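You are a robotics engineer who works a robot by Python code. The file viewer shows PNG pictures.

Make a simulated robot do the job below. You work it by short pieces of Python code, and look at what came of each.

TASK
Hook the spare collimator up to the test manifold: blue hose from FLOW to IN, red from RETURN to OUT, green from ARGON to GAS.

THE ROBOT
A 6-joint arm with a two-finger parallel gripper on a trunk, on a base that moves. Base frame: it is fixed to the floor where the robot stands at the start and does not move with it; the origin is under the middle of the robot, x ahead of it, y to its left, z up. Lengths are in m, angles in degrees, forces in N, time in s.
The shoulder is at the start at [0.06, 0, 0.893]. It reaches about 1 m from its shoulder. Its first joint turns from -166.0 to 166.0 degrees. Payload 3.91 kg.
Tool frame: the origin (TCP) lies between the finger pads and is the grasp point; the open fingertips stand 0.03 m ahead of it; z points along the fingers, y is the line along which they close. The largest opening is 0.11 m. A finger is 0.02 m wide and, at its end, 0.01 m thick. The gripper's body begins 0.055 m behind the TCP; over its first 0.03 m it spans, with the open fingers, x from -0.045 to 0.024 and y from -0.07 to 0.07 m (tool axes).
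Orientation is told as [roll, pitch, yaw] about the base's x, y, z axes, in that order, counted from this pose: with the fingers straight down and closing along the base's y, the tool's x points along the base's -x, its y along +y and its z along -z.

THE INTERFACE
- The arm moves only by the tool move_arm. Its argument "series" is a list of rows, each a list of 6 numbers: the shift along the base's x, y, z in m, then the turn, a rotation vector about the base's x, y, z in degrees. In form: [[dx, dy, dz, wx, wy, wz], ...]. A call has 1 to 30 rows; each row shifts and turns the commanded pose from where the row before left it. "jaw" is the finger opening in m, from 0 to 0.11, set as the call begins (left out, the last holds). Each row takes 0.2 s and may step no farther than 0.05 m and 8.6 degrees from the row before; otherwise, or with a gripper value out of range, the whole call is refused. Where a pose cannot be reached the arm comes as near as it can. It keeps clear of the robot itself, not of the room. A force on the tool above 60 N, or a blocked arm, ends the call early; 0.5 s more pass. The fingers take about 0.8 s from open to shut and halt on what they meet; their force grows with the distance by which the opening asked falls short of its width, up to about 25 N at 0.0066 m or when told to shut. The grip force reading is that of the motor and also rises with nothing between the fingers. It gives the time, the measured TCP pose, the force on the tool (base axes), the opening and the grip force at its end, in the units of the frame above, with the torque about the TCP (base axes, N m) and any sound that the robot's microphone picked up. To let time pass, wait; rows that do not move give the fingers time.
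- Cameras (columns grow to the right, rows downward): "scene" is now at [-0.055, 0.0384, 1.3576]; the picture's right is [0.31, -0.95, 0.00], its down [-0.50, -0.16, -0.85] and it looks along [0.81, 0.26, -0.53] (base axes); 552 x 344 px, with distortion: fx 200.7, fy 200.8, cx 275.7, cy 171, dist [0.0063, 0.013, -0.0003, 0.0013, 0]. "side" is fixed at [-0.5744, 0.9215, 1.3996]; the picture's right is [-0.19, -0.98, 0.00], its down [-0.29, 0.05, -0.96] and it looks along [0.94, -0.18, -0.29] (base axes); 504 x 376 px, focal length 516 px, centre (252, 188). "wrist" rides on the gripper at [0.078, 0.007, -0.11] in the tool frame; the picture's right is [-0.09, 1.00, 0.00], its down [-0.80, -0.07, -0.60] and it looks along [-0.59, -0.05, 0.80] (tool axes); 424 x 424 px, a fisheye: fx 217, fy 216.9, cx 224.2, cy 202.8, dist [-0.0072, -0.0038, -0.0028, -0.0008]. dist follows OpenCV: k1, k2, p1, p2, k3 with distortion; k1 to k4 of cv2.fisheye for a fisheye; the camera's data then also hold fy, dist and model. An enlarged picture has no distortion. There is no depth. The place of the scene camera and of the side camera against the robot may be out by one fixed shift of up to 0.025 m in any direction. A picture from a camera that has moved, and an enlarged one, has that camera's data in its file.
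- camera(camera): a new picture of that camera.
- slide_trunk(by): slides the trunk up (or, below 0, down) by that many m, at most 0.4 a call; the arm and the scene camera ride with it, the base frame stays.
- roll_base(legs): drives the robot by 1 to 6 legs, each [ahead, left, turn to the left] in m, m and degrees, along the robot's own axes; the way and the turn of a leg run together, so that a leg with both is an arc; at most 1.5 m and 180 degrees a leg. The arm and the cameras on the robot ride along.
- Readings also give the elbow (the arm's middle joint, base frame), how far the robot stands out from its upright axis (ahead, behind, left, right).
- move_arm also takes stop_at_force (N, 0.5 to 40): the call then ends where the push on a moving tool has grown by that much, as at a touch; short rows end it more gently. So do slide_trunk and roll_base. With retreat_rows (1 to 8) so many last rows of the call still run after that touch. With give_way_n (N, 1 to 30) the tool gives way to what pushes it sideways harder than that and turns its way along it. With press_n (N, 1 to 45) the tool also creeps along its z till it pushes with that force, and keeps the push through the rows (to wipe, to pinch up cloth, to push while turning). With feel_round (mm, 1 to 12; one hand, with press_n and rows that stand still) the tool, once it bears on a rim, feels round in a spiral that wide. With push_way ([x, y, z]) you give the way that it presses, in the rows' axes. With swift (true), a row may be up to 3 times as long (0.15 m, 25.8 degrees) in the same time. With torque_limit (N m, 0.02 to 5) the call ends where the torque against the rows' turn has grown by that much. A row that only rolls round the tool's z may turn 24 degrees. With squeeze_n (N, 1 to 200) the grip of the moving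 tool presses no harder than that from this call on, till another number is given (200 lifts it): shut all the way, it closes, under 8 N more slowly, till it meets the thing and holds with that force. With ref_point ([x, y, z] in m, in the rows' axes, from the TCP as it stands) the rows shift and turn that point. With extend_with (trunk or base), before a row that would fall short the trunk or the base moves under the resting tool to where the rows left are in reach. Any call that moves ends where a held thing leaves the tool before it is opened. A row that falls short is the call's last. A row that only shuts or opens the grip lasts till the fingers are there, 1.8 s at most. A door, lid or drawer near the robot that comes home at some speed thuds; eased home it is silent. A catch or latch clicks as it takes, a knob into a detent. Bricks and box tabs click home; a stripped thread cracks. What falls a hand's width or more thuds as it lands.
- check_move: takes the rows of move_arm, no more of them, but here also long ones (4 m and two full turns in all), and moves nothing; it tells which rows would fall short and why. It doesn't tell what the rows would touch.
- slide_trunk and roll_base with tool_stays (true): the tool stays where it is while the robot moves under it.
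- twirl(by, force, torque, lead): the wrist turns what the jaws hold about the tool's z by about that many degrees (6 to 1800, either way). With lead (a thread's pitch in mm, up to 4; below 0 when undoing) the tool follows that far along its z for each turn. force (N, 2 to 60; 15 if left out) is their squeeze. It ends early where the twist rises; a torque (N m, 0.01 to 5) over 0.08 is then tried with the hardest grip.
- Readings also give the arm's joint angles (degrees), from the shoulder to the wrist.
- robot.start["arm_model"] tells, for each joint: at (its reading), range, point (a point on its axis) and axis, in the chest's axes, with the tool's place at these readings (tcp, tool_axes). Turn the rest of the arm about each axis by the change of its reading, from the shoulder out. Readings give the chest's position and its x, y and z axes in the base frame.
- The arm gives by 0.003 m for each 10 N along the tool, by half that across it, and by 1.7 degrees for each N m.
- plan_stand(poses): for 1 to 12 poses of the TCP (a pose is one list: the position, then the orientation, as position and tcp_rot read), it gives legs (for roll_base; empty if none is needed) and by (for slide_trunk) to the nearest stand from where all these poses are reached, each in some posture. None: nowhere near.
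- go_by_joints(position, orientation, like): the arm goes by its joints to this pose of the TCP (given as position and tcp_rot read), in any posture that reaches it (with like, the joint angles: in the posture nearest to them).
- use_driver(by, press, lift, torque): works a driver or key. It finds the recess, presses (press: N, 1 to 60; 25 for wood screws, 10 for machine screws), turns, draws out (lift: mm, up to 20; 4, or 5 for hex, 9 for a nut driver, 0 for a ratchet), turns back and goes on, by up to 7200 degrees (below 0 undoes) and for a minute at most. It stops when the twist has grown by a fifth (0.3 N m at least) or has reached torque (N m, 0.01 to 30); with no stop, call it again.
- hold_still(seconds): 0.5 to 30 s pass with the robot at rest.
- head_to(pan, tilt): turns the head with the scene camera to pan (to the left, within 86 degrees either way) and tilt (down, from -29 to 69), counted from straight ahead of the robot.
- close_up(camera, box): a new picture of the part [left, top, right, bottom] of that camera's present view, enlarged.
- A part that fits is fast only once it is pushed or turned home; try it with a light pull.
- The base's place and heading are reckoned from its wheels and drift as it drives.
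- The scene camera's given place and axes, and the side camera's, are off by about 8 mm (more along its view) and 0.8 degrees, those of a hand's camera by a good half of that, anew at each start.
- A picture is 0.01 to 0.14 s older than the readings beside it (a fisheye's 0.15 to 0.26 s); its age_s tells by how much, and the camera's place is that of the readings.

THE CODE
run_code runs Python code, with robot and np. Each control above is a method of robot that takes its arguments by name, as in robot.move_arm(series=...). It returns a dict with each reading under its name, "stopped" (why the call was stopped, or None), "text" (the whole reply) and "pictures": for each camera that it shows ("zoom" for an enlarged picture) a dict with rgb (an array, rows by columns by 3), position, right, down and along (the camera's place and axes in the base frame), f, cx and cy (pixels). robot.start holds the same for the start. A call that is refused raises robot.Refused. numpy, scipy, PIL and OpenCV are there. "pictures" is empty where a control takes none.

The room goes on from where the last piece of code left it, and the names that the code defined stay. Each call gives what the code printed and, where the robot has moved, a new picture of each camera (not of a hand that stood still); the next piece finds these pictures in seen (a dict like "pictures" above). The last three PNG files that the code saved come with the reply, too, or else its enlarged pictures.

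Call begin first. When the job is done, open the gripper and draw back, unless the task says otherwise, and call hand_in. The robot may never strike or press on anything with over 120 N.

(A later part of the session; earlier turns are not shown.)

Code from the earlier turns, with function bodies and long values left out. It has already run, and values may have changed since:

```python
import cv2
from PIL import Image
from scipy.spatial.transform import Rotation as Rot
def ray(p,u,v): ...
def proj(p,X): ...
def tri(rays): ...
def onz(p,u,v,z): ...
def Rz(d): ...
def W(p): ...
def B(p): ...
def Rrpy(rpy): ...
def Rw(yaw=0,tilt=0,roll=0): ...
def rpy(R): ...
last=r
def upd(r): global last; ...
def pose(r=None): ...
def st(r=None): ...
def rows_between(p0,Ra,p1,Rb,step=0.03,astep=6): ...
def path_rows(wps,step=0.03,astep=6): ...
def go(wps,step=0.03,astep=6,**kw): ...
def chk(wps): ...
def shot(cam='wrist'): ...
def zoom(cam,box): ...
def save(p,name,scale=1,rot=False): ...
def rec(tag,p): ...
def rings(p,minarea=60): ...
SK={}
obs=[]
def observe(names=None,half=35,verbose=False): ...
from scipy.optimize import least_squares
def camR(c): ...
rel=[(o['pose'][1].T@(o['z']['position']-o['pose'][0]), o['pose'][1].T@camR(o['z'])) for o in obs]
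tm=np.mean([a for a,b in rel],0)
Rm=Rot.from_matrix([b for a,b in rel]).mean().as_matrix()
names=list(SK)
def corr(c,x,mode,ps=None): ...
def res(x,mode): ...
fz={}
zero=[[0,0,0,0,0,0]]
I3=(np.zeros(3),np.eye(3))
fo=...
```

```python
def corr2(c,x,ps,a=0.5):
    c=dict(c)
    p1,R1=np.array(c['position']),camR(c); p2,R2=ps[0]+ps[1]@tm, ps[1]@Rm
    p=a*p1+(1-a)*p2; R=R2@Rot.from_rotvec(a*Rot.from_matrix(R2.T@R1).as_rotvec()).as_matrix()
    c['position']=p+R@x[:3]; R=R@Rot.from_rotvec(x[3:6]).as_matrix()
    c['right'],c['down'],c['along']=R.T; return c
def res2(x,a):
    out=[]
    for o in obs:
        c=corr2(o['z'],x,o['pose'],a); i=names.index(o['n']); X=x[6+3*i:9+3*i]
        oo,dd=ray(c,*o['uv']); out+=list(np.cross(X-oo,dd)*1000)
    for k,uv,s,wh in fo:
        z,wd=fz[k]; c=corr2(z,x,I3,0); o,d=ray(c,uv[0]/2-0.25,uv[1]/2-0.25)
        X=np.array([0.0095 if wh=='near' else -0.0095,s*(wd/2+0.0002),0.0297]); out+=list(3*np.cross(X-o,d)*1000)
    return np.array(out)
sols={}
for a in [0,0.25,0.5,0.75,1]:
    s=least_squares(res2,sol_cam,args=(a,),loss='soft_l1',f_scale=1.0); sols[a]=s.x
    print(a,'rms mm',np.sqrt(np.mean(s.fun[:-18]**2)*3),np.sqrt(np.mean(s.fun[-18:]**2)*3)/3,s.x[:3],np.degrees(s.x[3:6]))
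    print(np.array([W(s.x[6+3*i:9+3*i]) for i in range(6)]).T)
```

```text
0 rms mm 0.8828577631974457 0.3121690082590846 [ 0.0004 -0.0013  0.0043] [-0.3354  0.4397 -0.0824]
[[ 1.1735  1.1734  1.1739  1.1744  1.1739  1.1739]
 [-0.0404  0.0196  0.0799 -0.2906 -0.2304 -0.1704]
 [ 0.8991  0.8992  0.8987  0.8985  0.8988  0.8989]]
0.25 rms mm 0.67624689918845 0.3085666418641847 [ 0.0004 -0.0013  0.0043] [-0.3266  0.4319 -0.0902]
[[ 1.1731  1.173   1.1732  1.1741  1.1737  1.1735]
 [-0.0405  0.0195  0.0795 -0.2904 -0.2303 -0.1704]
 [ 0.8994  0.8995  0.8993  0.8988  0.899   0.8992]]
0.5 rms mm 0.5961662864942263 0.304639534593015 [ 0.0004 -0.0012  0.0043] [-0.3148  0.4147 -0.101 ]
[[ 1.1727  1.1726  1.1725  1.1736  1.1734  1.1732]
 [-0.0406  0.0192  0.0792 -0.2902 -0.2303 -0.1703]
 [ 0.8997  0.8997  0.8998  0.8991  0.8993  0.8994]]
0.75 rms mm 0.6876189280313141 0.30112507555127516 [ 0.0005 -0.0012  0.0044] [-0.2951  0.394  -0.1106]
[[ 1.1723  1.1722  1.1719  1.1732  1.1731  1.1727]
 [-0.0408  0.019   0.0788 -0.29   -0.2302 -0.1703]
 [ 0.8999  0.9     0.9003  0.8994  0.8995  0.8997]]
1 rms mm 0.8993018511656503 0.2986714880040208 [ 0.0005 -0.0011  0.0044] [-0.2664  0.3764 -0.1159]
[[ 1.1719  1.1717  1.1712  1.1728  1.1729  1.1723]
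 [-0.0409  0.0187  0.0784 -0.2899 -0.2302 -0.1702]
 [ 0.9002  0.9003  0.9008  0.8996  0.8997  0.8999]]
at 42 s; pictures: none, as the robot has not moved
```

```python
XC=sols[0.5]; 
SKW={'FLOW':0.0793,'RETURN':0.0193,'ARGON':-0.0406,'IN':-0.1703,'GAS':-0.2303,'OUT':-0.2902}
SKW={n:np.array([1.173,l,0.8995]) for n,l in SKW.items()}
SK={n:B(v) for n,v in SKW.items()}
def cw(c): return corr2(c,XC,pose(),0.5)
def wshot(): return cw(shot())
def wzoom(Xw,half=35):
    w=wshot(); u,v=proj(w,B(Xw)); u=int(np.clip(u,half,424-half)); v=int(np.clip(v,half,424-half))
    return cw(zoom('wrist',[u-half,v-half,u+half,v+half]))
w=wshot()
print('card BR',W(onz(w,377,172,0.85)),'blue tip',W(onz(w,323,128,0.857)), 'tray',[W(onz(w,*q,0.875)) for q in [(57,133),(133,127),(125,12)]])
sc=seen['scene']; sd=seen['side']
for n,a,b in [('cardTR',(220,118),(181,123)),('cardTL',(131,118),(37,140)),('cardBL',(138,182),(63,249)),('nozzle',(157,178),(176,180)),('capTop',(348,145),(334,139))]:
    X,e=tri([ray(sc,*a),ray(sd,*b)]); print(n,W(X),np.round(e,4))
go([([1.04,0.22,1.02],Rw(-45,17)),([1.04,0.24,0.98],Rw(-90,17))],jaw=0.04)
z=wzoom([1.065,0.245,0.857],40); save(z,'a.png',2)
```

```text
card BR [1.13   0.3674 0.85  ] blue tip [1.0401 0.229  0.857 ] tray [array([ 0.9889, -0.1126,  0.875 ]), array([1.0086, 0.0004, 0.875 ]), array([0.8805, 0.0271, 0.875 ])]
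cardTR [1.2915 0.3609 1.1216] [0.0036 0.0036]
cardTL [1.3025 0.7887 1.1148] [0.0029 0.0029]
cardBL [1.1387 0.788  0.852 ] [0.005 0.005]
nozzle [0.9578 0.5415 1.0421] [0.006 0.006]
capTop [ 1.2485 -0.2588  1.0036] [0.0112 0.0112]
t 46.4 W [1.0419 0.2405 0.9813] rpy [  0.  -17.1 -89.9] F [-0.3  0.2 -0.4] T [-0.02 -0.   -0.02] w 0.0394 ff 0.1 J [-27.4, 48.4, 0.0, 77.7, -17.0, 62.8, 126.1] stop None
at 46 s; pictures: scene, wrist, side, a.png
```

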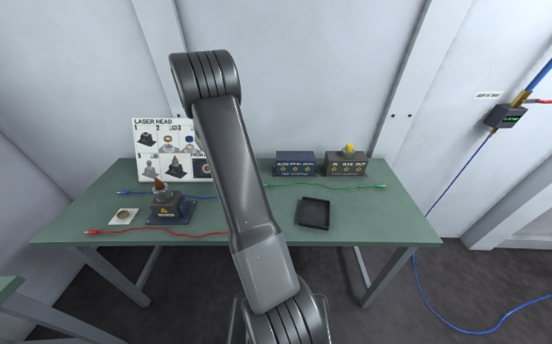

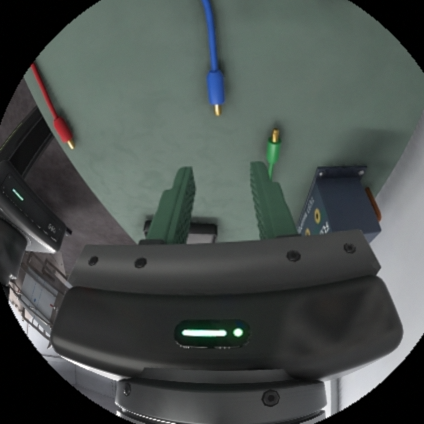

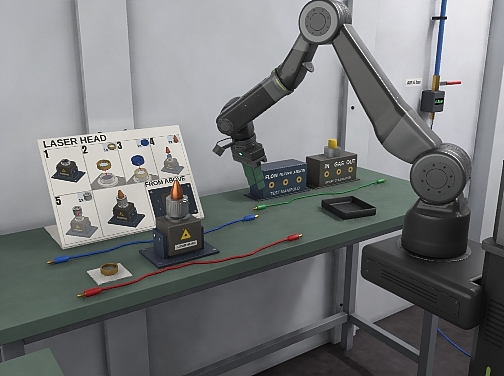

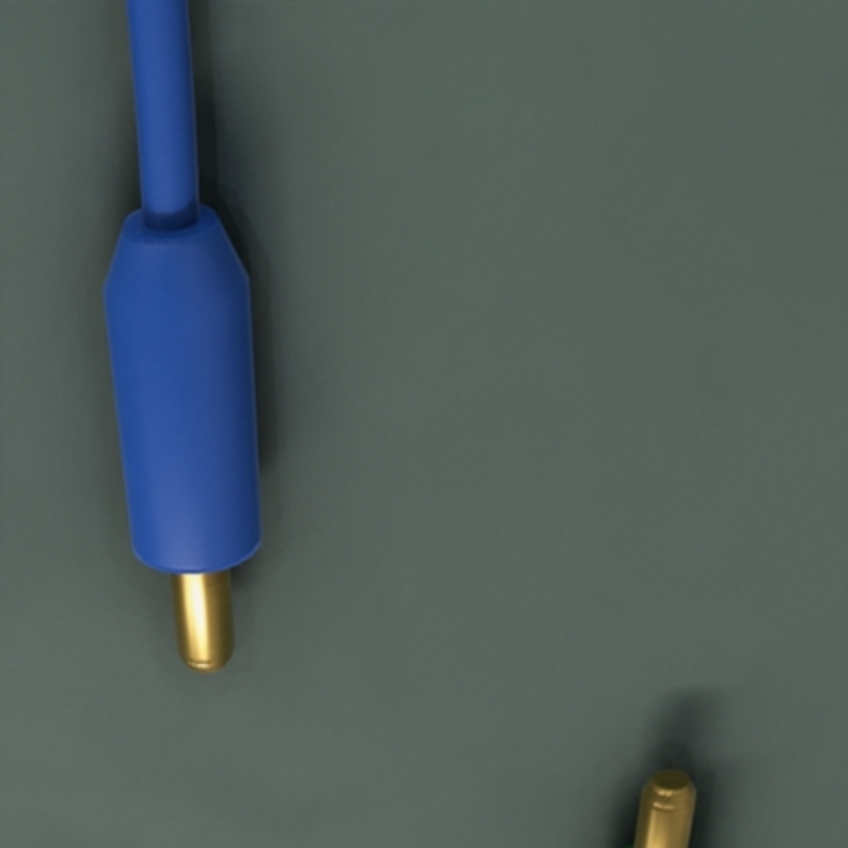

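```python
zA=z
go([([1.05,0.24,0.95],Rw(0,10))])
zB=wzoom([1.04,0.255,0.857],45); save(zB,'a.png',2)
```

```text
t 50.1 W [1.0493 0.2392 0.9472] rpy [-0.2 -9.7  0.1] F [-0.1  0.9 -0.1] T [-0.01  0.01  0.01] w 0.0394 ff 0.0 J [-23.0, 46.7, 0.0, 85.2, -6.1, 39.3, 27.2] stop None
at 50 s; pictures: scene, wrist, side, a.png
```

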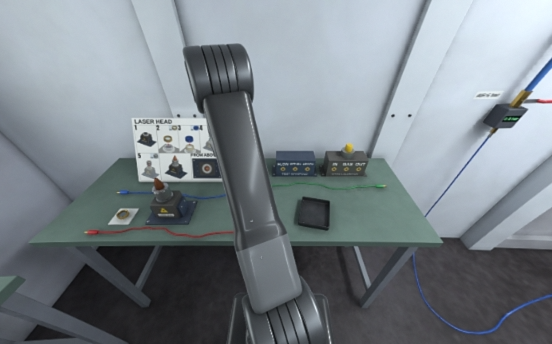

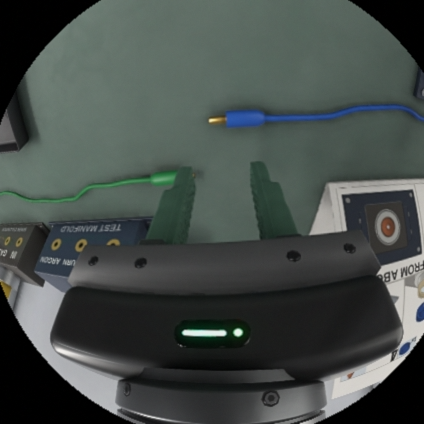

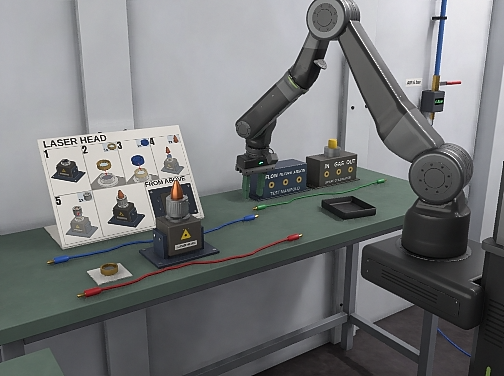

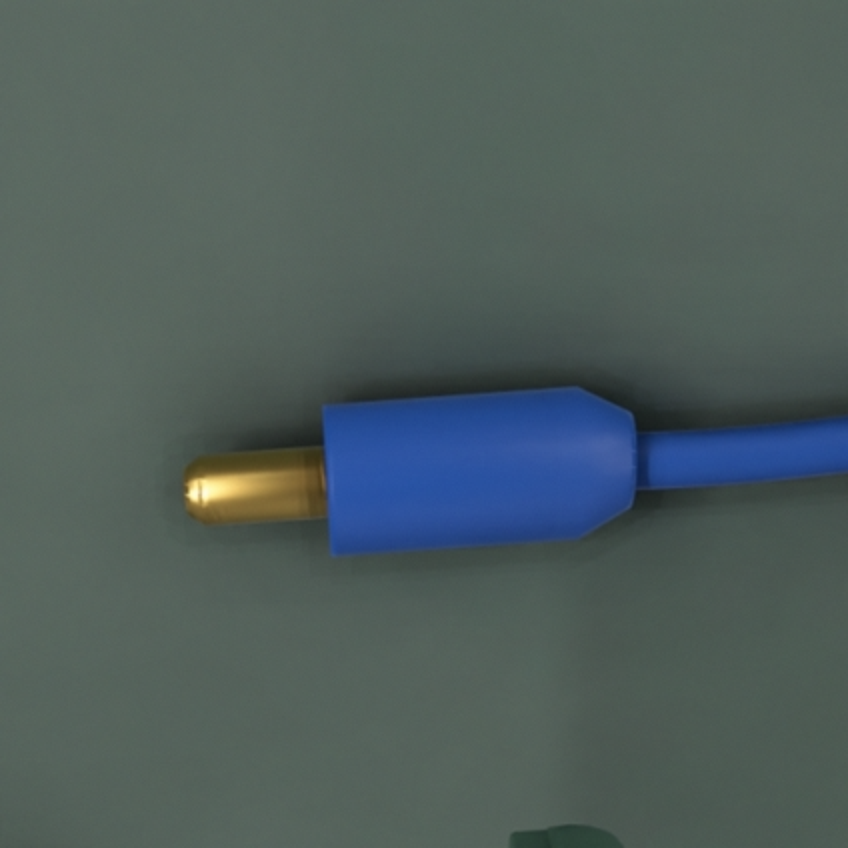

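```python
def h2(*uv): return (uv[0]/2-0.25,uv[1]/2-0.25)
P={}
for n,a,b in [('tipsphere',(206,648),(215,489)),('front',(197,542),(327,480)),('shoulder',(177,286),(579,464)),('rear',(169,222),(634,461))]:
    X,e=tri([ray(zA,*h2(*a)),ray(zB,*h2(*b))]); P[n]=W(X); print(n,W(X),np.round(e,4))
def angdia(z,a,b,X):
    o,d1=ray(z,*h2(*a)); o,d2=ray(z,*h2(*b)); return 2*np.linalg.norm(X-o)*np.sin(np.arccos(d1@d2)/2)
print('body',angdia(zB,(324,405),(331,555),B(P['front'])),'pin',angdia(zB,(262,452),(265,522),B(P['front'])),'hose',angdia(zB,(680,430),(682,487),B(P['rear'])))
print('tip',W(onz(zB,*h2(182,490),P['front'][2])))
o=obs[-1]; print(o['ell'], o['ell'][3]/o['z']['f']*((SK[o['n']]-o['z']['position'])@o['z']['along']))
```

```text
tipsphere [1.0385 0.2318 0.8617] [0.0016 0.0016]
front [1.0389 0.2444 0.8604] [0.0013 0.0013]
shoulder [1.0395 0.2721 0.8606] [0.0014 0.0014]
rear [1.0394 0.2781 0.861 ] [0.0013 0.0013]
body 0.015412985916985453 pin 0.007209045163807035 hose 0.005779881674743642
tip [1.0376 0.2292 0.8604]
(247.53746032714844, 218.4409637451172, 44.7321891784668, 78.81576538085938) 0.025906797747471216
at 50 s; pictures: none, as the robot has not moved
```

```python
TILT=15; ZT=0.853; GZ=0.026
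def grasp_pose(front,yaw,back=0.015,up=0.0):
    d=np.array([np.cos(np.radians(yaw)),np.sin(np.radians(yaw)),0]); R=Rw(yaw,TILT)
    G=np.array([front[0],front[1],ZT+0.0075+up])-back*d
    return G-GZ*W(R[:,2]),R
go([([1.04,0.26,0.96],Rw(-45,12)),grasp_pose([1.039,0.2444],-91.5,up=0.03)],jaw=0.035)
z=wzoom([1.039,0.255,0.8605],40); save(z,'a.png',2)
```

```text
t 53.6 W [1.0402 0.2664 0.9166] rpy [  0.  -15.  -91.7] F [-0.3 -0.5 -0.8] T [ 0.   -0.02 -0.03] w 0.0346 ff 0.1 J [-29.1, 54.8, 0.0, 77.1, -15.4, 56.7, 130.0] stop None
at 54 s; pictures: scene, wrist, side, a.png
```

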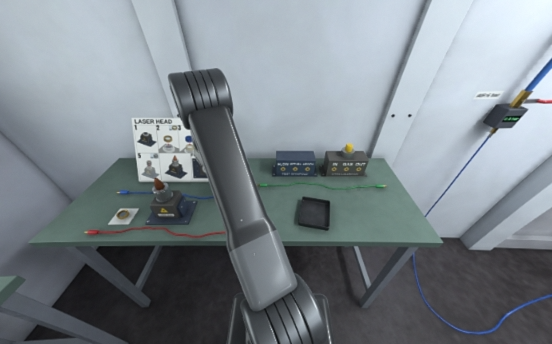

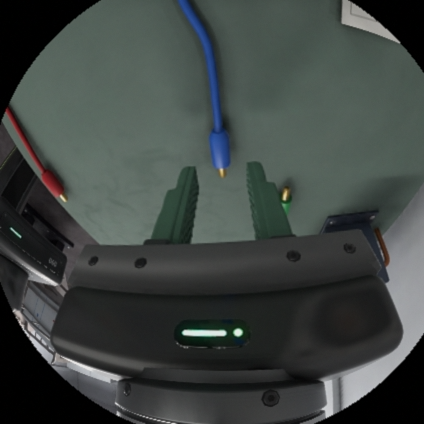

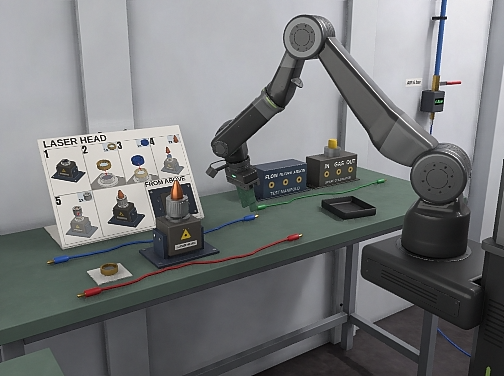

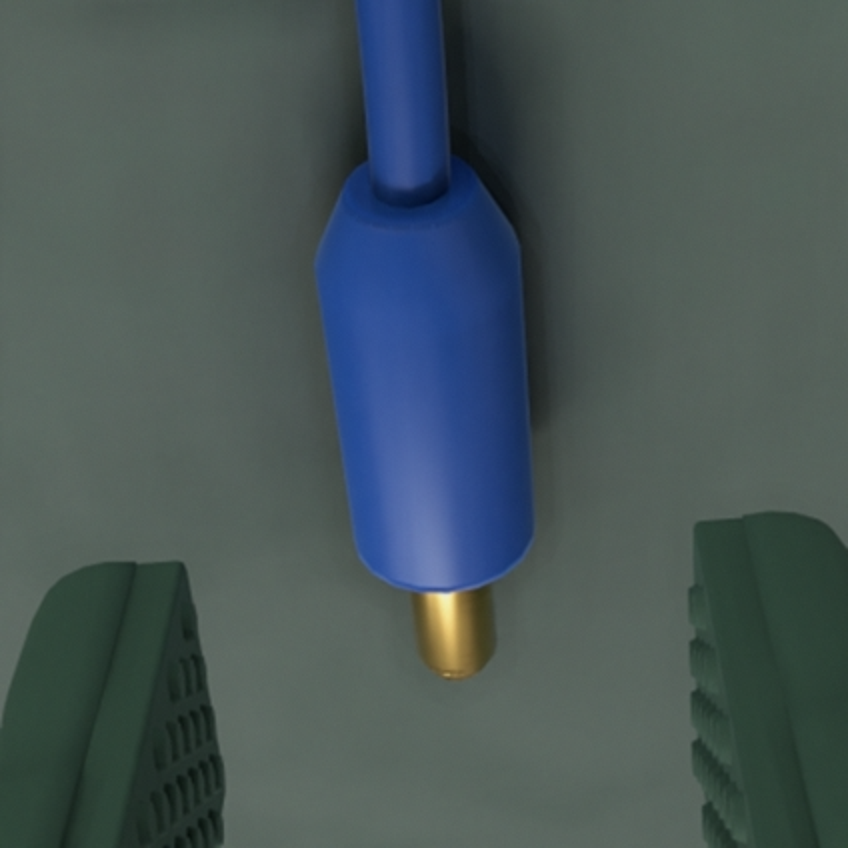

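```python
zC=z
print([W(onz(z,*h2(*q),0.8605)) for q in [(446,535),(417,262),(410,190)]])
def mv(d,n=1,rot=(0,0,0),tail=0,**kw):
    row=list(map(float,np.r_[B(d)/n,B(rot)/n]))
    r=upd(robot.move_arm(series=[row]*n+zero*tail,**kw)); st(); return r
def lowest():
    p,R=pose(); return (p+R@[0.01,0,0.03])[2]
mv([0,0,-0.022],2); print(lowest())
r=mv([0,0,-0.016],8,stop_at_force=3); print(lowest()); print(r['text'])
```

```text
[array([1.0389, 0.2467, 0.8605]), array([1.0398, 0.2736, 0.8605]), array([1.0401, 0.2796, 0.8605])]
t 54.5 W [1.0411 0.2664 0.8941] rpy [  0.  -14.9 -91.5] F [-0.9  0.1  0.4] T [-0.03 -0.03  0.03] w 0.0346 ff 0.0 J [-29.1, 56.9, 0.0, 77.2, -15.9, 54.5, 130.6] stop None
0.8625373896888132
t 56.7 W [1.0402 0.265  0.8818] rpy [  0.  -14.9 -91.5] F [-0.6 -0.2 -0.9] T [ 0.01 -0.    0.04] w 0.0346 ff 0.2 J [-29.0, 58.2, 0.0, 77.4, -16.2, 53.1, 131.1] stop stopped in row 8: the force on the tool changed by as much as was asked; the commanded pose now lies on the row's line, as far along as the tool got
0.8502373896888132
t: 56.7
position: [0.8528, 0.6519, 0.8818]
tcp_rot: [0.0, -14.9, -68.4]
ft_force: [-0.5, -0.4, -0.9]
torque: [0.01, 0.0, 0.04]
width: 0.0346
finger_force: 0.2
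joint angles: [-29.0, 58.2, 0.0, 77.4, -16.2, 53.1, 131.1]
elbow: [0.6418, 0.558, 1.3591]
joints allow a turn about the tool's z of: [40.0, -300.0]
trunk travel left (down, up): [-0.507, 0.033]
robot x, y, heading: [0.3746, 0.2645, 23.1]
stands out: [0.645, 0.28, 0.33, 0.28]
chest position: [0.3789, 0.269, 1.0914]
chest axes: [[0.9214, 0.3887, -0.0015], [-0.3887, 0.9214, -0.001], [0.001, 0.0015, 1.0]]
head pan, tilt: [0.0, 40.0]
stopped in row 8: the force on the tool changed by as much as was asked; the commanded pose now lies on the row's line, as far along as the tool got
at 57 s; pictures: scene, wrist, side
```

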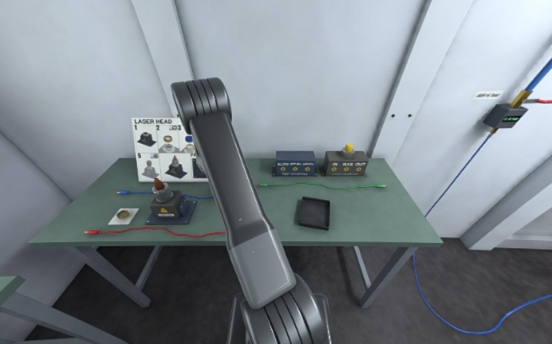

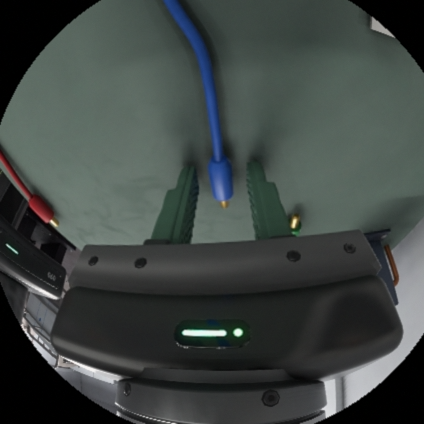

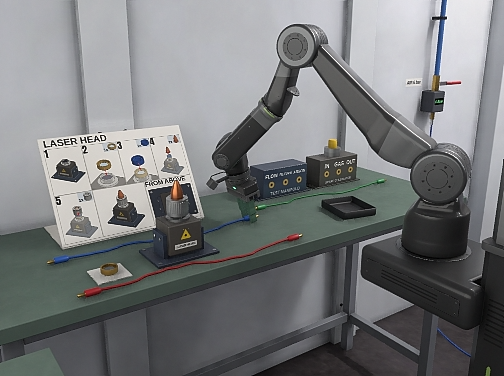

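```python
ZT=0.850
mv([0,0,0.001],1,tail=2)
zD=wzoom([1.039,0.258,0.858],35); poseD=pose()
DIM=dict(r=0.0077,L=0.0277,T=0.006,r2=0.0045,pr=0.0036,pl=0.0152)
def circ(c,d,r,n=72):
    a=np.cross(d,[0.3,0.2,1.0]); a/=np.linalg.norm(a); b=np.cross(d,a); t=np.linspace(0,2*np.pi,n,endpoint=False)
    return c+r*(np.outer(np.cos(t),a)+np.outer(np.sin(t),b))
def projn(c,X):
    q=(X-c['position'])@camR(c); return np.c_[c['cx']+c['f']*q[:,0]/q[:,2],c['cy']+c['f']*q[:,1]/q[:,2]]
def parts(F,d,D=None):
    D=D or DIM
    body=np.vstack([circ(F,d,D['r']),circ(F-D['L']*d,d,D['r']),circ(F-(D['L']+D['T'])*d,d,D['r2'])])
    pin=np.vstack([circ(F,d,D['pr'])]+[circ(F+(D['pl']-D['pr']+D['pr']*np.sin(t))*d,d,D['pr']*np.cos(t)) for t in np.radians([0,20,40,60,75])])
    return body,pin
def overlay(c,F,d,name,extra=[],s=2):
    im=cv2.resize(np.asarray(c['rgb'],np.uint8),None,fx=s,fy=s,interpolation=cv2.INTER_CUBIC)
    for X in list(parts(F,d))+[circ(F-(DIM['L']+DIM['T'])*d,d,DIM['r2'])]+extra:
        h=cv2.convexHull((((projn(c,X)+0.5)*s-0.5)*16).astype(np.int32))
        cv2.polylines(im,[h],True,(255,255,255),1,cv2.LINE_AA,4)
    Image.fromarray(im).save(name)
def dirw(yaw,pitch=0): 
    y,p=np.radians([yaw,pitch]); return B([np.cos(y)*np.cos(p),np.sin(y)*np.cos(p),np.sin(p)])
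overlay(zD,B([1.039,0.245,0.858]),dirw(-91.5),'a.png')
overlay(zB,B([1.039,0.245,0.858]),dirw(-91.5),'b.png')
```

```text
t 57.4 W [1.0399 0.2658 0.8824] rpy [  0.  -14.9 -91.5] F [0.5 0.3 0. ] T [-0.01 -0.01  0.  ] w 0.0346 ff 0.1 J [-29.1, 58.1, 0.0, 77.4, -16.1, 53.2, 131.1] stop None
at 57 s; pictures: scene, wrist, side, a.png, b.png
```

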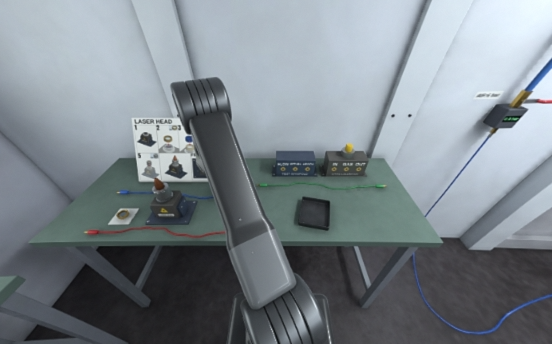

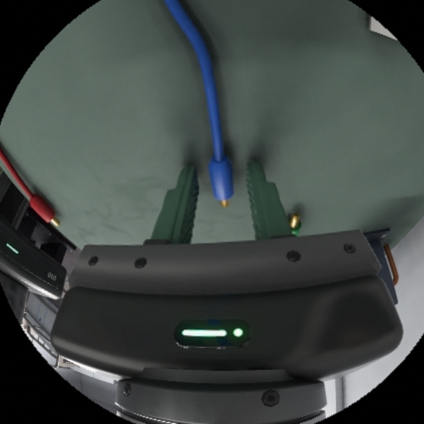

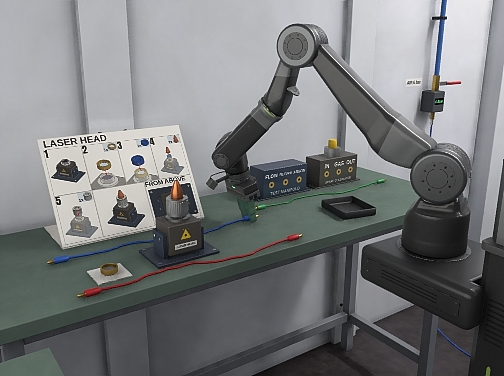

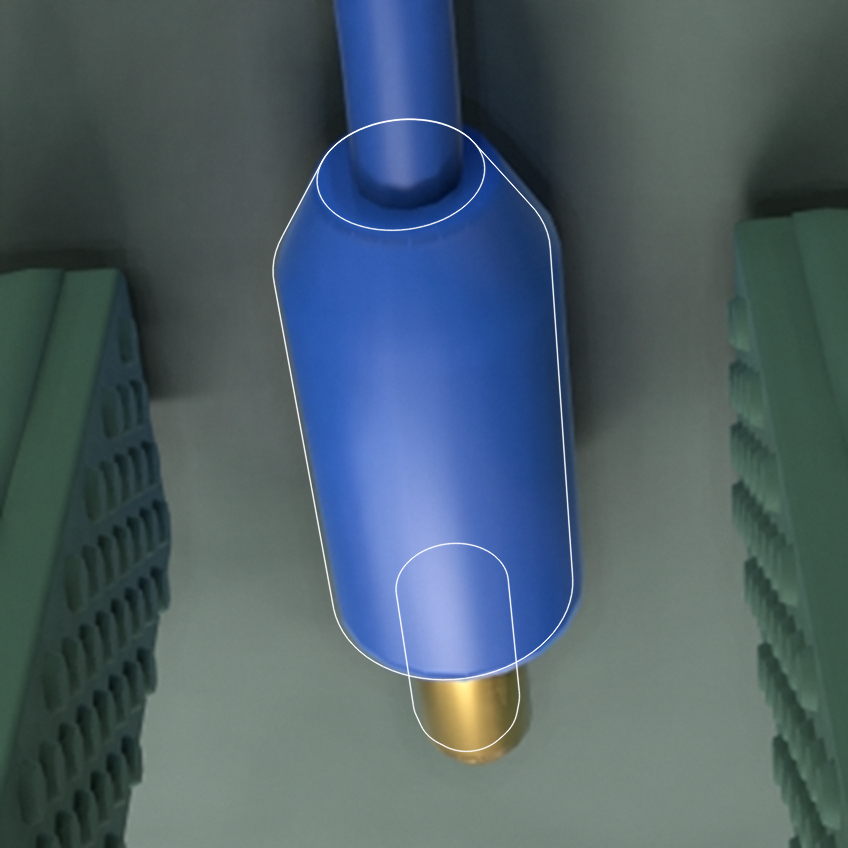

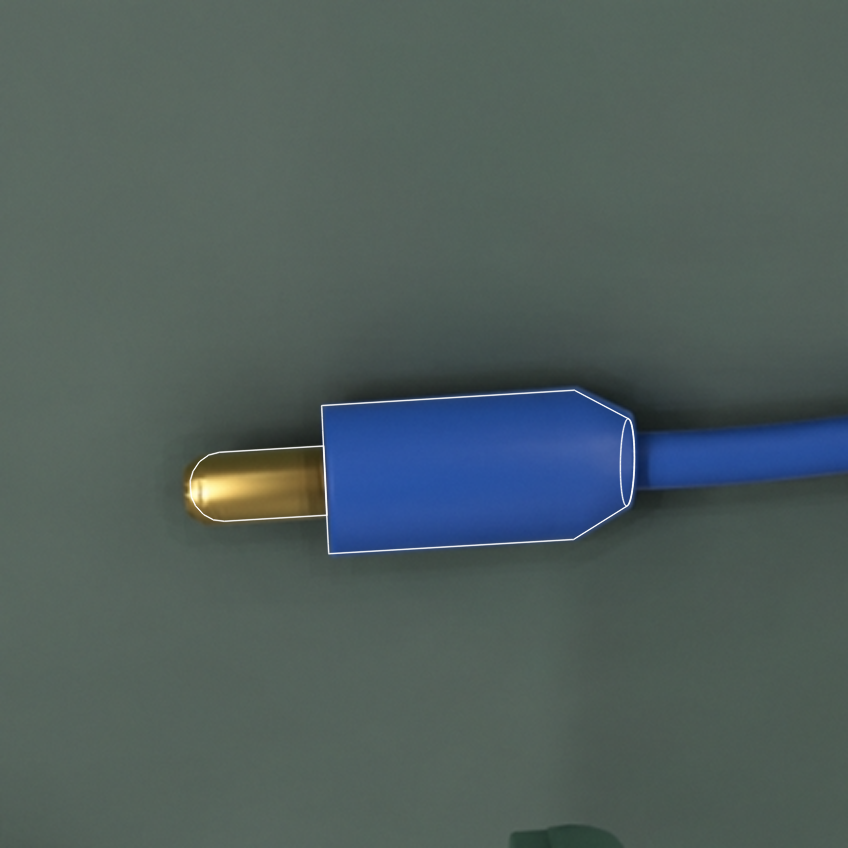

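```python
DIM.update(r=0.0078,L=0.028,pl=0.016,r2=0.0048)
def gbox(): return zoom('wrist',[187,148,257,218])
mv([0,0,0],1,tail=2,jaw=0.0)
g0=gbox(); save(g0,'a.png',2); pg0=pose()
mv([0,0,0.05],3,tail=1)
g1=gbox(); save(g1,'b.png',2)
```

```text
t 58.6 W [1.0409 0.2652 0.8831] rpy [  0.  -14.9 -91.5] F [0.8 0.2 0.4] T [-0.03 -0.02  0.03] w 0.0146 ff 25.0 J [-29.1, 58.2, 0.0, 77.2, -16.2, 53.4, 131.0] stop None
t 59.7 W [1.0406 0.265  0.9328] rpy [ -0.1 -14.9 -91.5] F [-0.   0.2 -0.6] T [-0.04 -0.01  0.02] w 0.0146 ff 25.2 J [-29.1, 53.2, 0.0, 76.9, -15.2, 58.5, 129.3] stop None
at 60 s; pictures: scene, wrist, side, a.png, b.png
```

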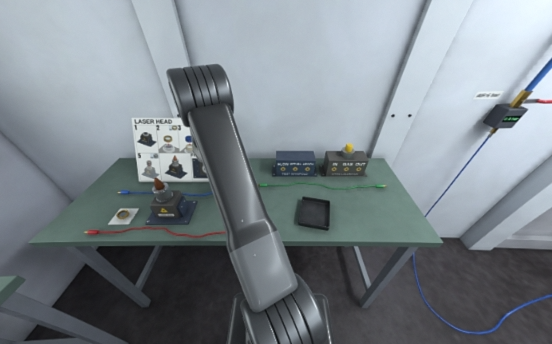

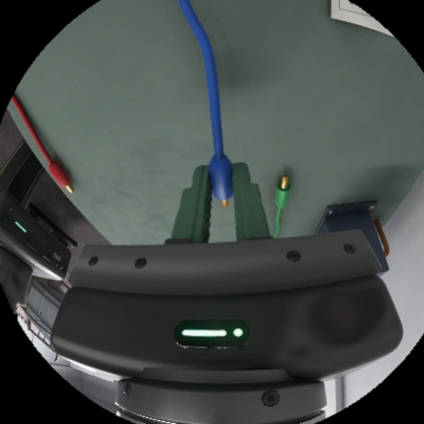

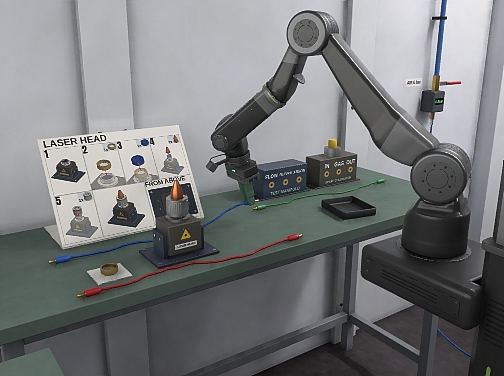

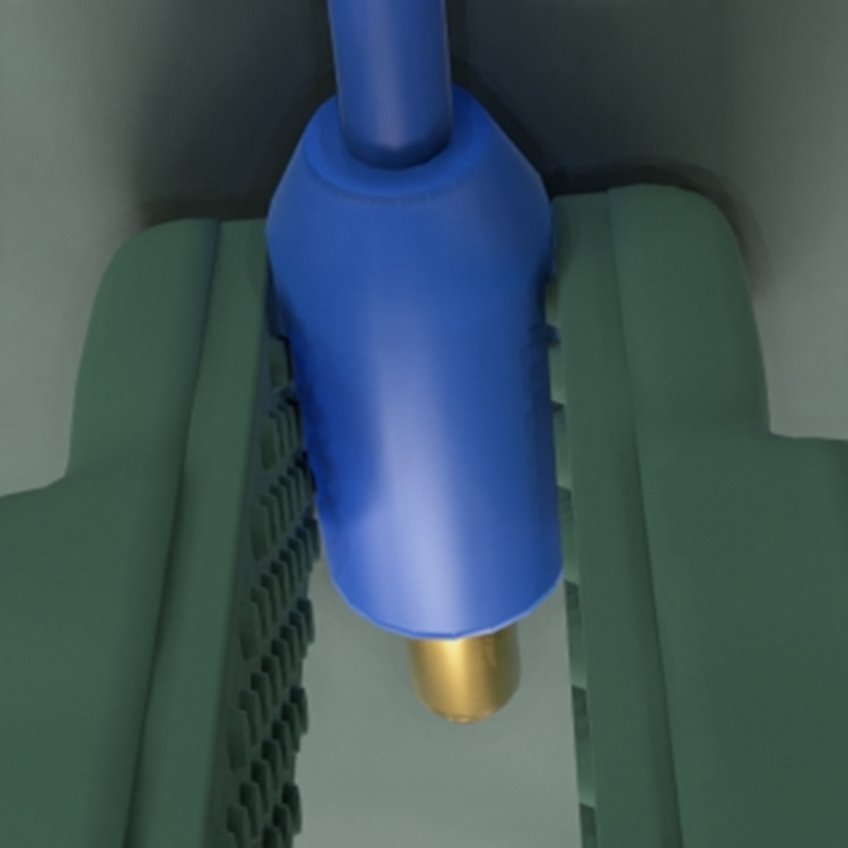

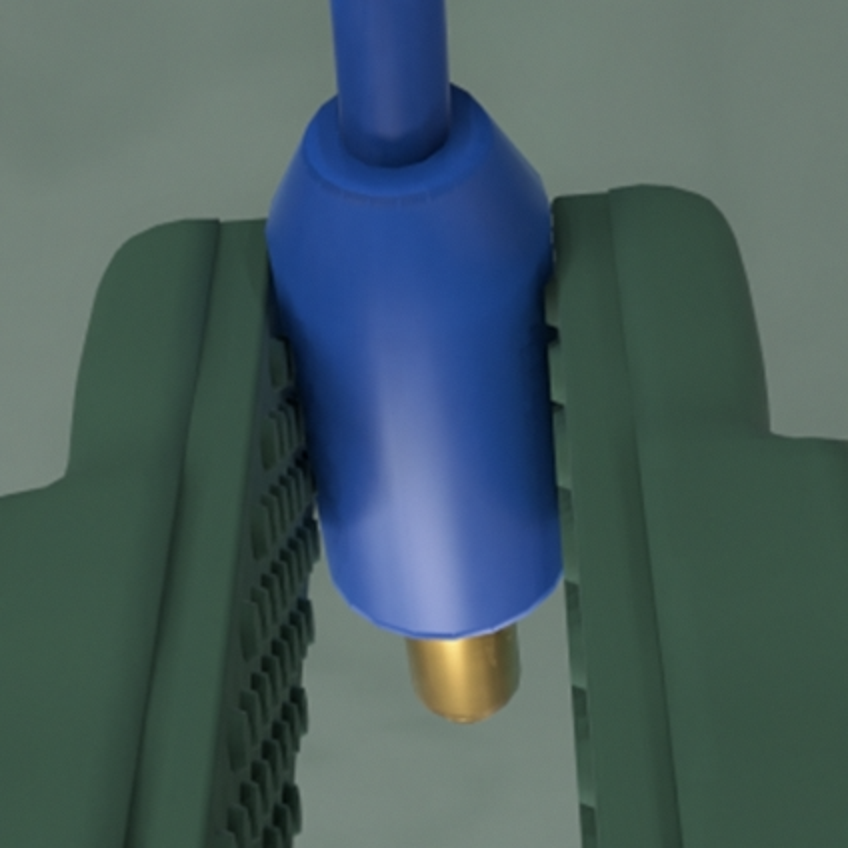

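```python
def toolcam(g): return corr2(g,XC,I3,0)
def plug_t(gz,s,th=TILT,y=0,yaw=0):
    d=np.array([-np.cos(np.radians(th)),np.sin(np.radians(yaw)),np.sin(np.radians(th))]); d/=np.linalg.norm(d)
    return np.array([0,y,gz])+s*d,d
def feats(c,F,d):
    body,pin=parts(F,d); pb,pp=projn(c,body),projn(c,pin)
    rear=projn(c,circ(F-(DIM['L']+DIM['T'])*d,d,DIM['r2']))
    return (np.array([pb[:,1].max(),pp[:,1].max(),rear[:,1].max(),pb[:,0].min(),(pp[-72*5:,0].min()+pp[-72*5:,0].max())/2])+0.5)*2-0.5
c=toolcam(g1)
for s_ in [0.013,0.014,0.015]: print(s_,feats(c,*plug_t(0.0257,s_)))
PF,PD=plug_t(0.0257,0.0142); overlay(c,PF,PD,'a.png')
go([([1.04,0.10,0.975],Rw(-90,TILT)),([1.04,-0.10,0.975],Rw(-90,TILT))],step=0.02)
```

```text
0.013 [625.7269 704.8467 167.9726 263.8992 460.7804]
0.014 [635.889  713.7842 182.746  266.3567 461.8925]
0.015 [645.9504 722.6407 197.3456 268.787  462.9946]
t 64.7 W [ 1.039  -0.0989  0.9767] rpy [  0.2 -15.2 -90. ] F [-0.3  0.5  0.3] T [ 0.05 -0.02  0.02] w 0.0146 ff 25.1 J [8.6, 46.6, 0.0, 82.5, -19.7, 49.9, 93.9] stop None
at 65 s; pictures: scene, wrist, side, a.png
```

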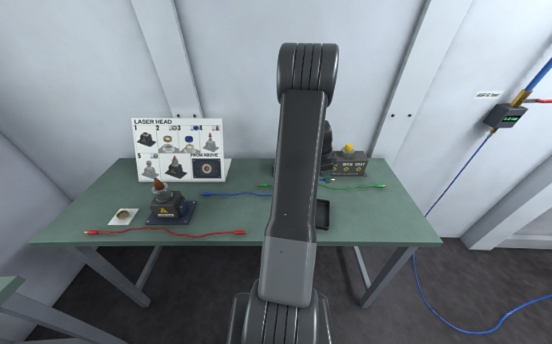

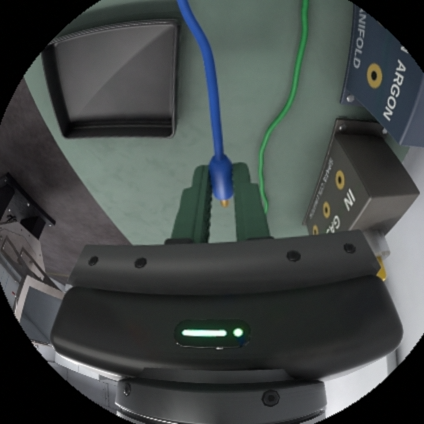

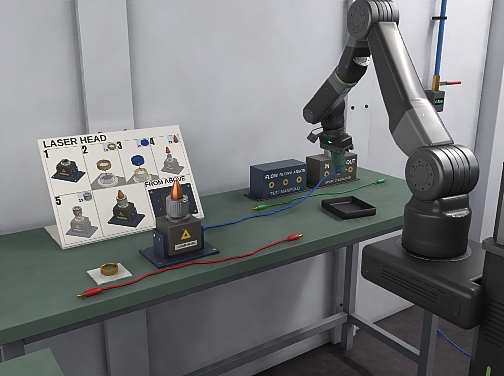

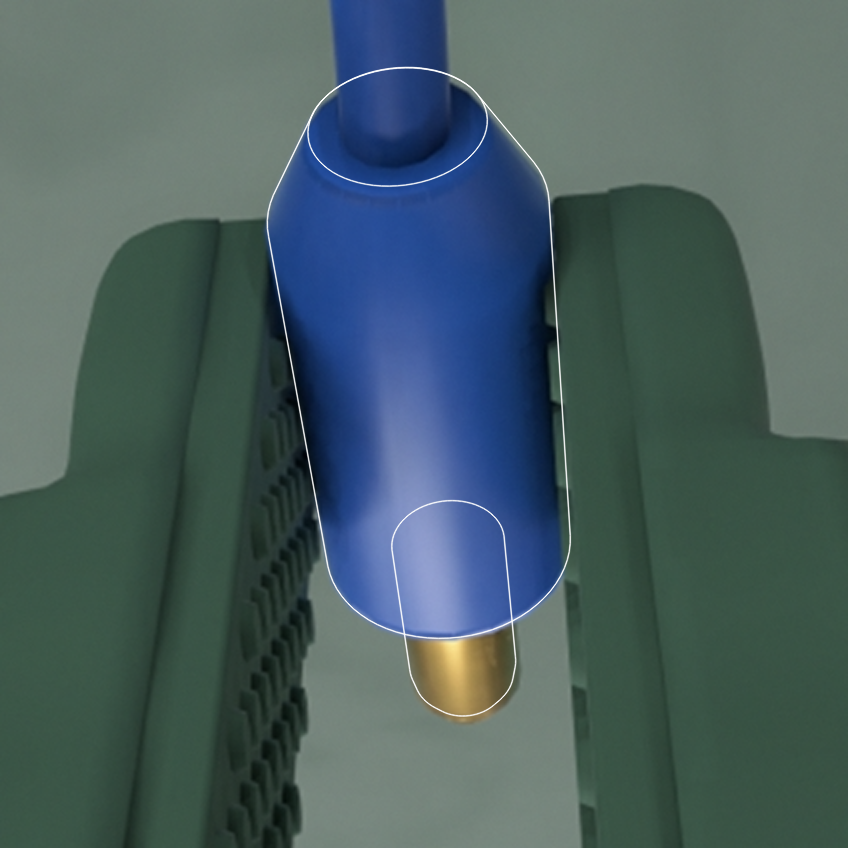

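```python
def ins_pose(n,gap,dy=0,dz=0,th=TILT):
    # TCP pose (work frame) with the pin tip 'gap' before the socket face
    R=Rw(0,th); tip=PF+DIM['pl']*PD
    return SKW[n]+[-gap,dy,dz]-W(R@tip),R
go([([1.04,-0.22,0.975],Rw(-90,TILT)),([1.06,-0.20,0.975],Rw(0,TILT)),ins_pose('IN',0.03,dz=0.01)],step=0.02)
go([ins_pose('IN',0.02)],step=0.01); mv([0,0,0],2)
g=gbox(); save(g,'a.png',2)
```

```text
t 70.6 W [ 1.1064 -0.1722  0.9316] rpy [  0.2 -14.9   0.2] F [ 0.6 -0.1 -0.3] T [-0.01 -0.02 -0.04] w 0.0146 ff 25.5 J [20.1, 55.8, 0.0, 66.6, 7.7, 43.8, -25.5] stop None
t 71.4 W [ 1.1159 -0.1699  0.9254] rpy [ -0.2 -14.8  -0.3] F [-0.1 -0.3  0.9] T [-0.02 -0.04 -0.01] w 0.0146 ff 25.3 J [19.4, 57.2, 0.0, 65.2, 6.7, 43.6, -23.6] stop None
t 71.8 W [ 1.1158 -0.1702  0.9252] rpy [ -0.2 -14.8  -0.3] F [ 0.2  0.2 -0.6] T [ 0.    0.01 -0.06] w 0.0146 ff 25.1 J [19.5, 57.2, 0.0, 65.2, 6.7, 43.6, -23.7] stop None
at 72 s; pictures: scene, wrist, side, a.png
```

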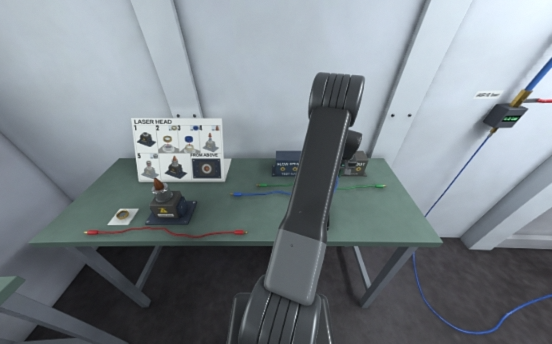

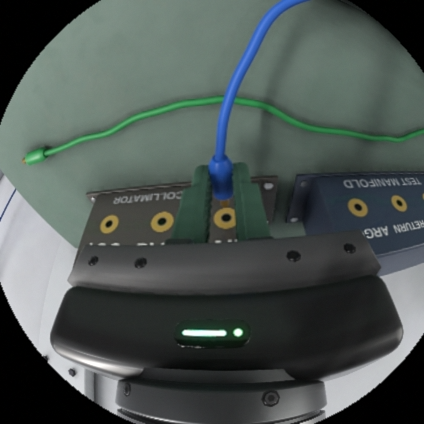

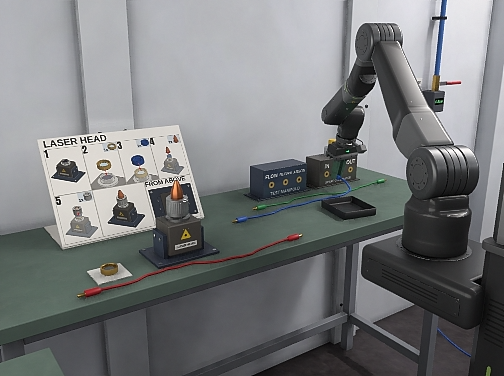

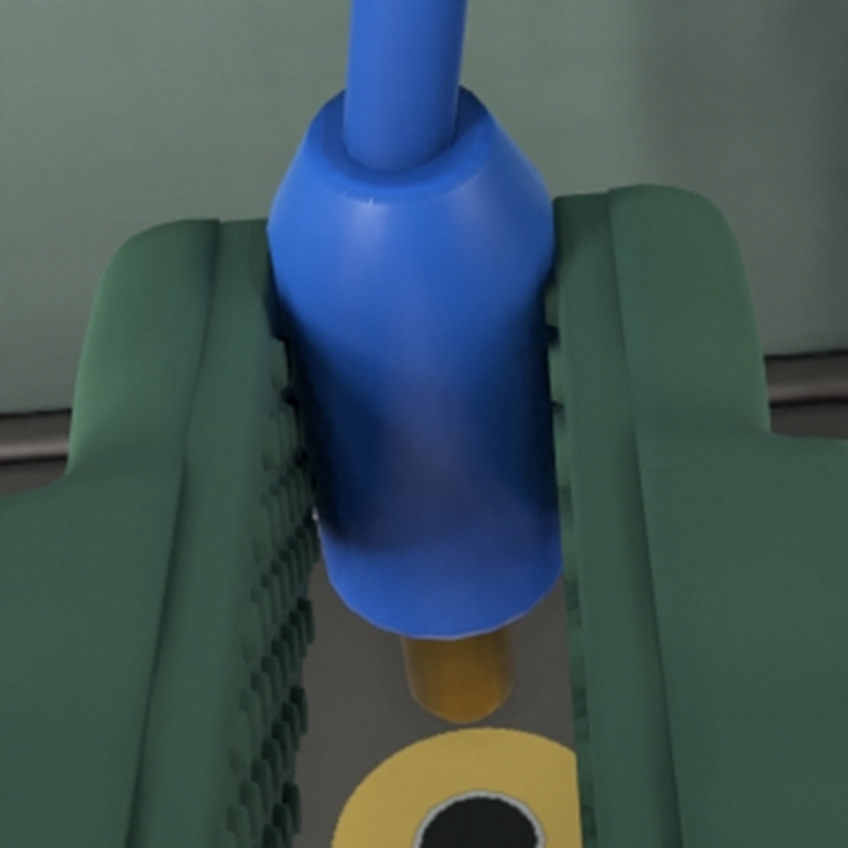

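```python
def hole(z,X):
    q=proj(z,X); rad=0.0043*z['f']/((X-z['position'])@z['along'])
    f=cv2.GaussianBlur(np.asarray(z['rgb'],np.float32),(0,0),0.8); g=f[...,0]
    yy,xx=np.mgrid[:g.shape[0],:g.shape[1]]; near=np.hypot(xx-q[0],yy-q[1])<2.2*rad
    if near.sum()<50: return None
    lo,hi=np.percentile(g[near],3),np.percentile(g[near],85)
    m=(g<(lo+hi)/2).astype(np.uint8)
    cs,_=cv2.findContours(m,cv2.RETR_LIST,cv2.CHAIN_APPROX_NONE); best=None
    for c in cs:
        if len(c)<25: continue
        e=cv2.fitEllipse(c); a=np.pi*e[1][0]*e[1][1]/4
        if abs(a/max(cv2.contourArea(c),1)-1)<0.03 and 1.4*rad<max(e[1])<2.9*rad and np.hypot(*(np.array(e[0])-q))<1.5*rad: best=e
    return best
def sock_fix(verbose=True):
    # where the boxes are against the hand right now: returns shift (work frame) of seen sockets against the map
    w=wshot(); data=[]
    for n in SK:
        u,v=proj(w,SK[n]); h=35
        if not(h<u<424-h and h<v<238) or np.hypot(u-212,v-212)>185: continue
        z=cw(zoom('wrist',[round(u)-h,round(v)-h,round(u)+h,round(v)+h])); e=hole(z,SK[n])
        if e: data.append((n,ray(z,*e[0]),max(e[1])/z['f']*((SK[n]-z['position'])@z['along'])))
    o=w['position']
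    def f(x):
        Rr=Rot.from_rotvec(x[3:]).as_matrix()
        return np.concatenate([np.cross(SK[n]+x[:3]-o,Rr@r[1])/0.0001 for n,r,_ in data]+[x[:3]/0.0015,x[3:]/0.003])
    s=least_squares(f,np.zeros(6)); Rr=Rot.from_rotvec(s.x[3:]).as_matrix()
    out={n:W(o+Rr.T@(SK[n]+s.x[:3]-o)) for n in SK}
    if verbose: print([(n,round(d*1000,1)) for n,_,d in data],'res',np.abs(s.fun[:-6]).max().round(1),'x',W(s.x[:3]),np.degrees(W(s.x[3:])))
    return out,w
def tool_from_cam(w):
    Rc=camR(w)@Rot.from_rotvec(XC[3:6]).as_matrix().T; pc=w['position']-Rc@XC[:3]
    R=Rc@Rm.T; return pc-R@tm,R
def offset(n):
    out,w=sock_fix(); p,R=tool_from_cam(w); tip=W(p+R@(PF+DIM['pl']*PD))
    e=out[n]-tip; d=W(R@PD)
    print(n,'socket - tip (mm)',(e*1000).round(2),'yaw,pitch',np.degrees([d[1],d[2]]).round(1)); return e
e=offset('IN'); save(gbox(),'a.png')
```

```text
[('ARGON', np.float64(10.2)), ('IN', np.float64(8.7)), ('GAS', np.float64(9.0)), ('OUT', np.float64(9.6))] res 0.7 x [ 0.     -0.0012 -0.0002] [-0.1387 -0.0071 -0.1045]
IN socket - tip (mm) [20.2  -0.56 -1.48] yaw,pitch [-0.4 -0.2]
at 72 s; pictures: a.png
```

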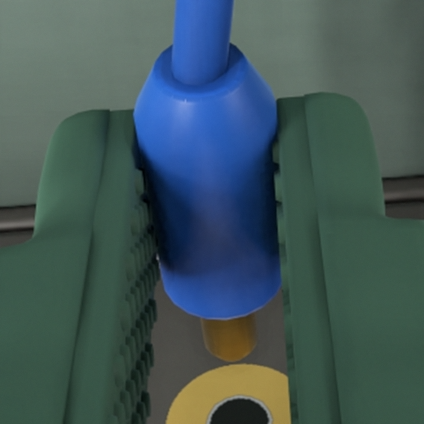

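```python
mv(e-[0.008,0,0],2,tail=2)
e=offset('IN'); save(gbox(),'a.png',2)
save(zoom('side',[305,140,385,200]),'b.png',2)
```

```text
t 72.8 W [ 1.1286 -0.1709  0.9252] rpy [ -0.2 -14.8  -0.3] F [ 0.4 -0.5  0. ] T [-0.03  0.06  0.01] w 0.0146 ff 25.0 J [19.1, 58.4, 0.0, 62.8, 6.4, 44.7, -23.1] stop None
[('ARGON', np.float64(10.3)), ('IN', np.float64(8.7)), ('GAS', np.float64(9.0)), ('OUT', np.float64(9.6))] res 0.6 x [ 0.0004 -0.0007  0.0006] [-0.0821  0.0281 -0.1301]
IN socket - tip (mm) [ 8.32 -0.14 -0.05] yaw,pitch [-0.4 -0.2]
at 73 s; pictures: scene, wrist, side, a.png, b.png
```

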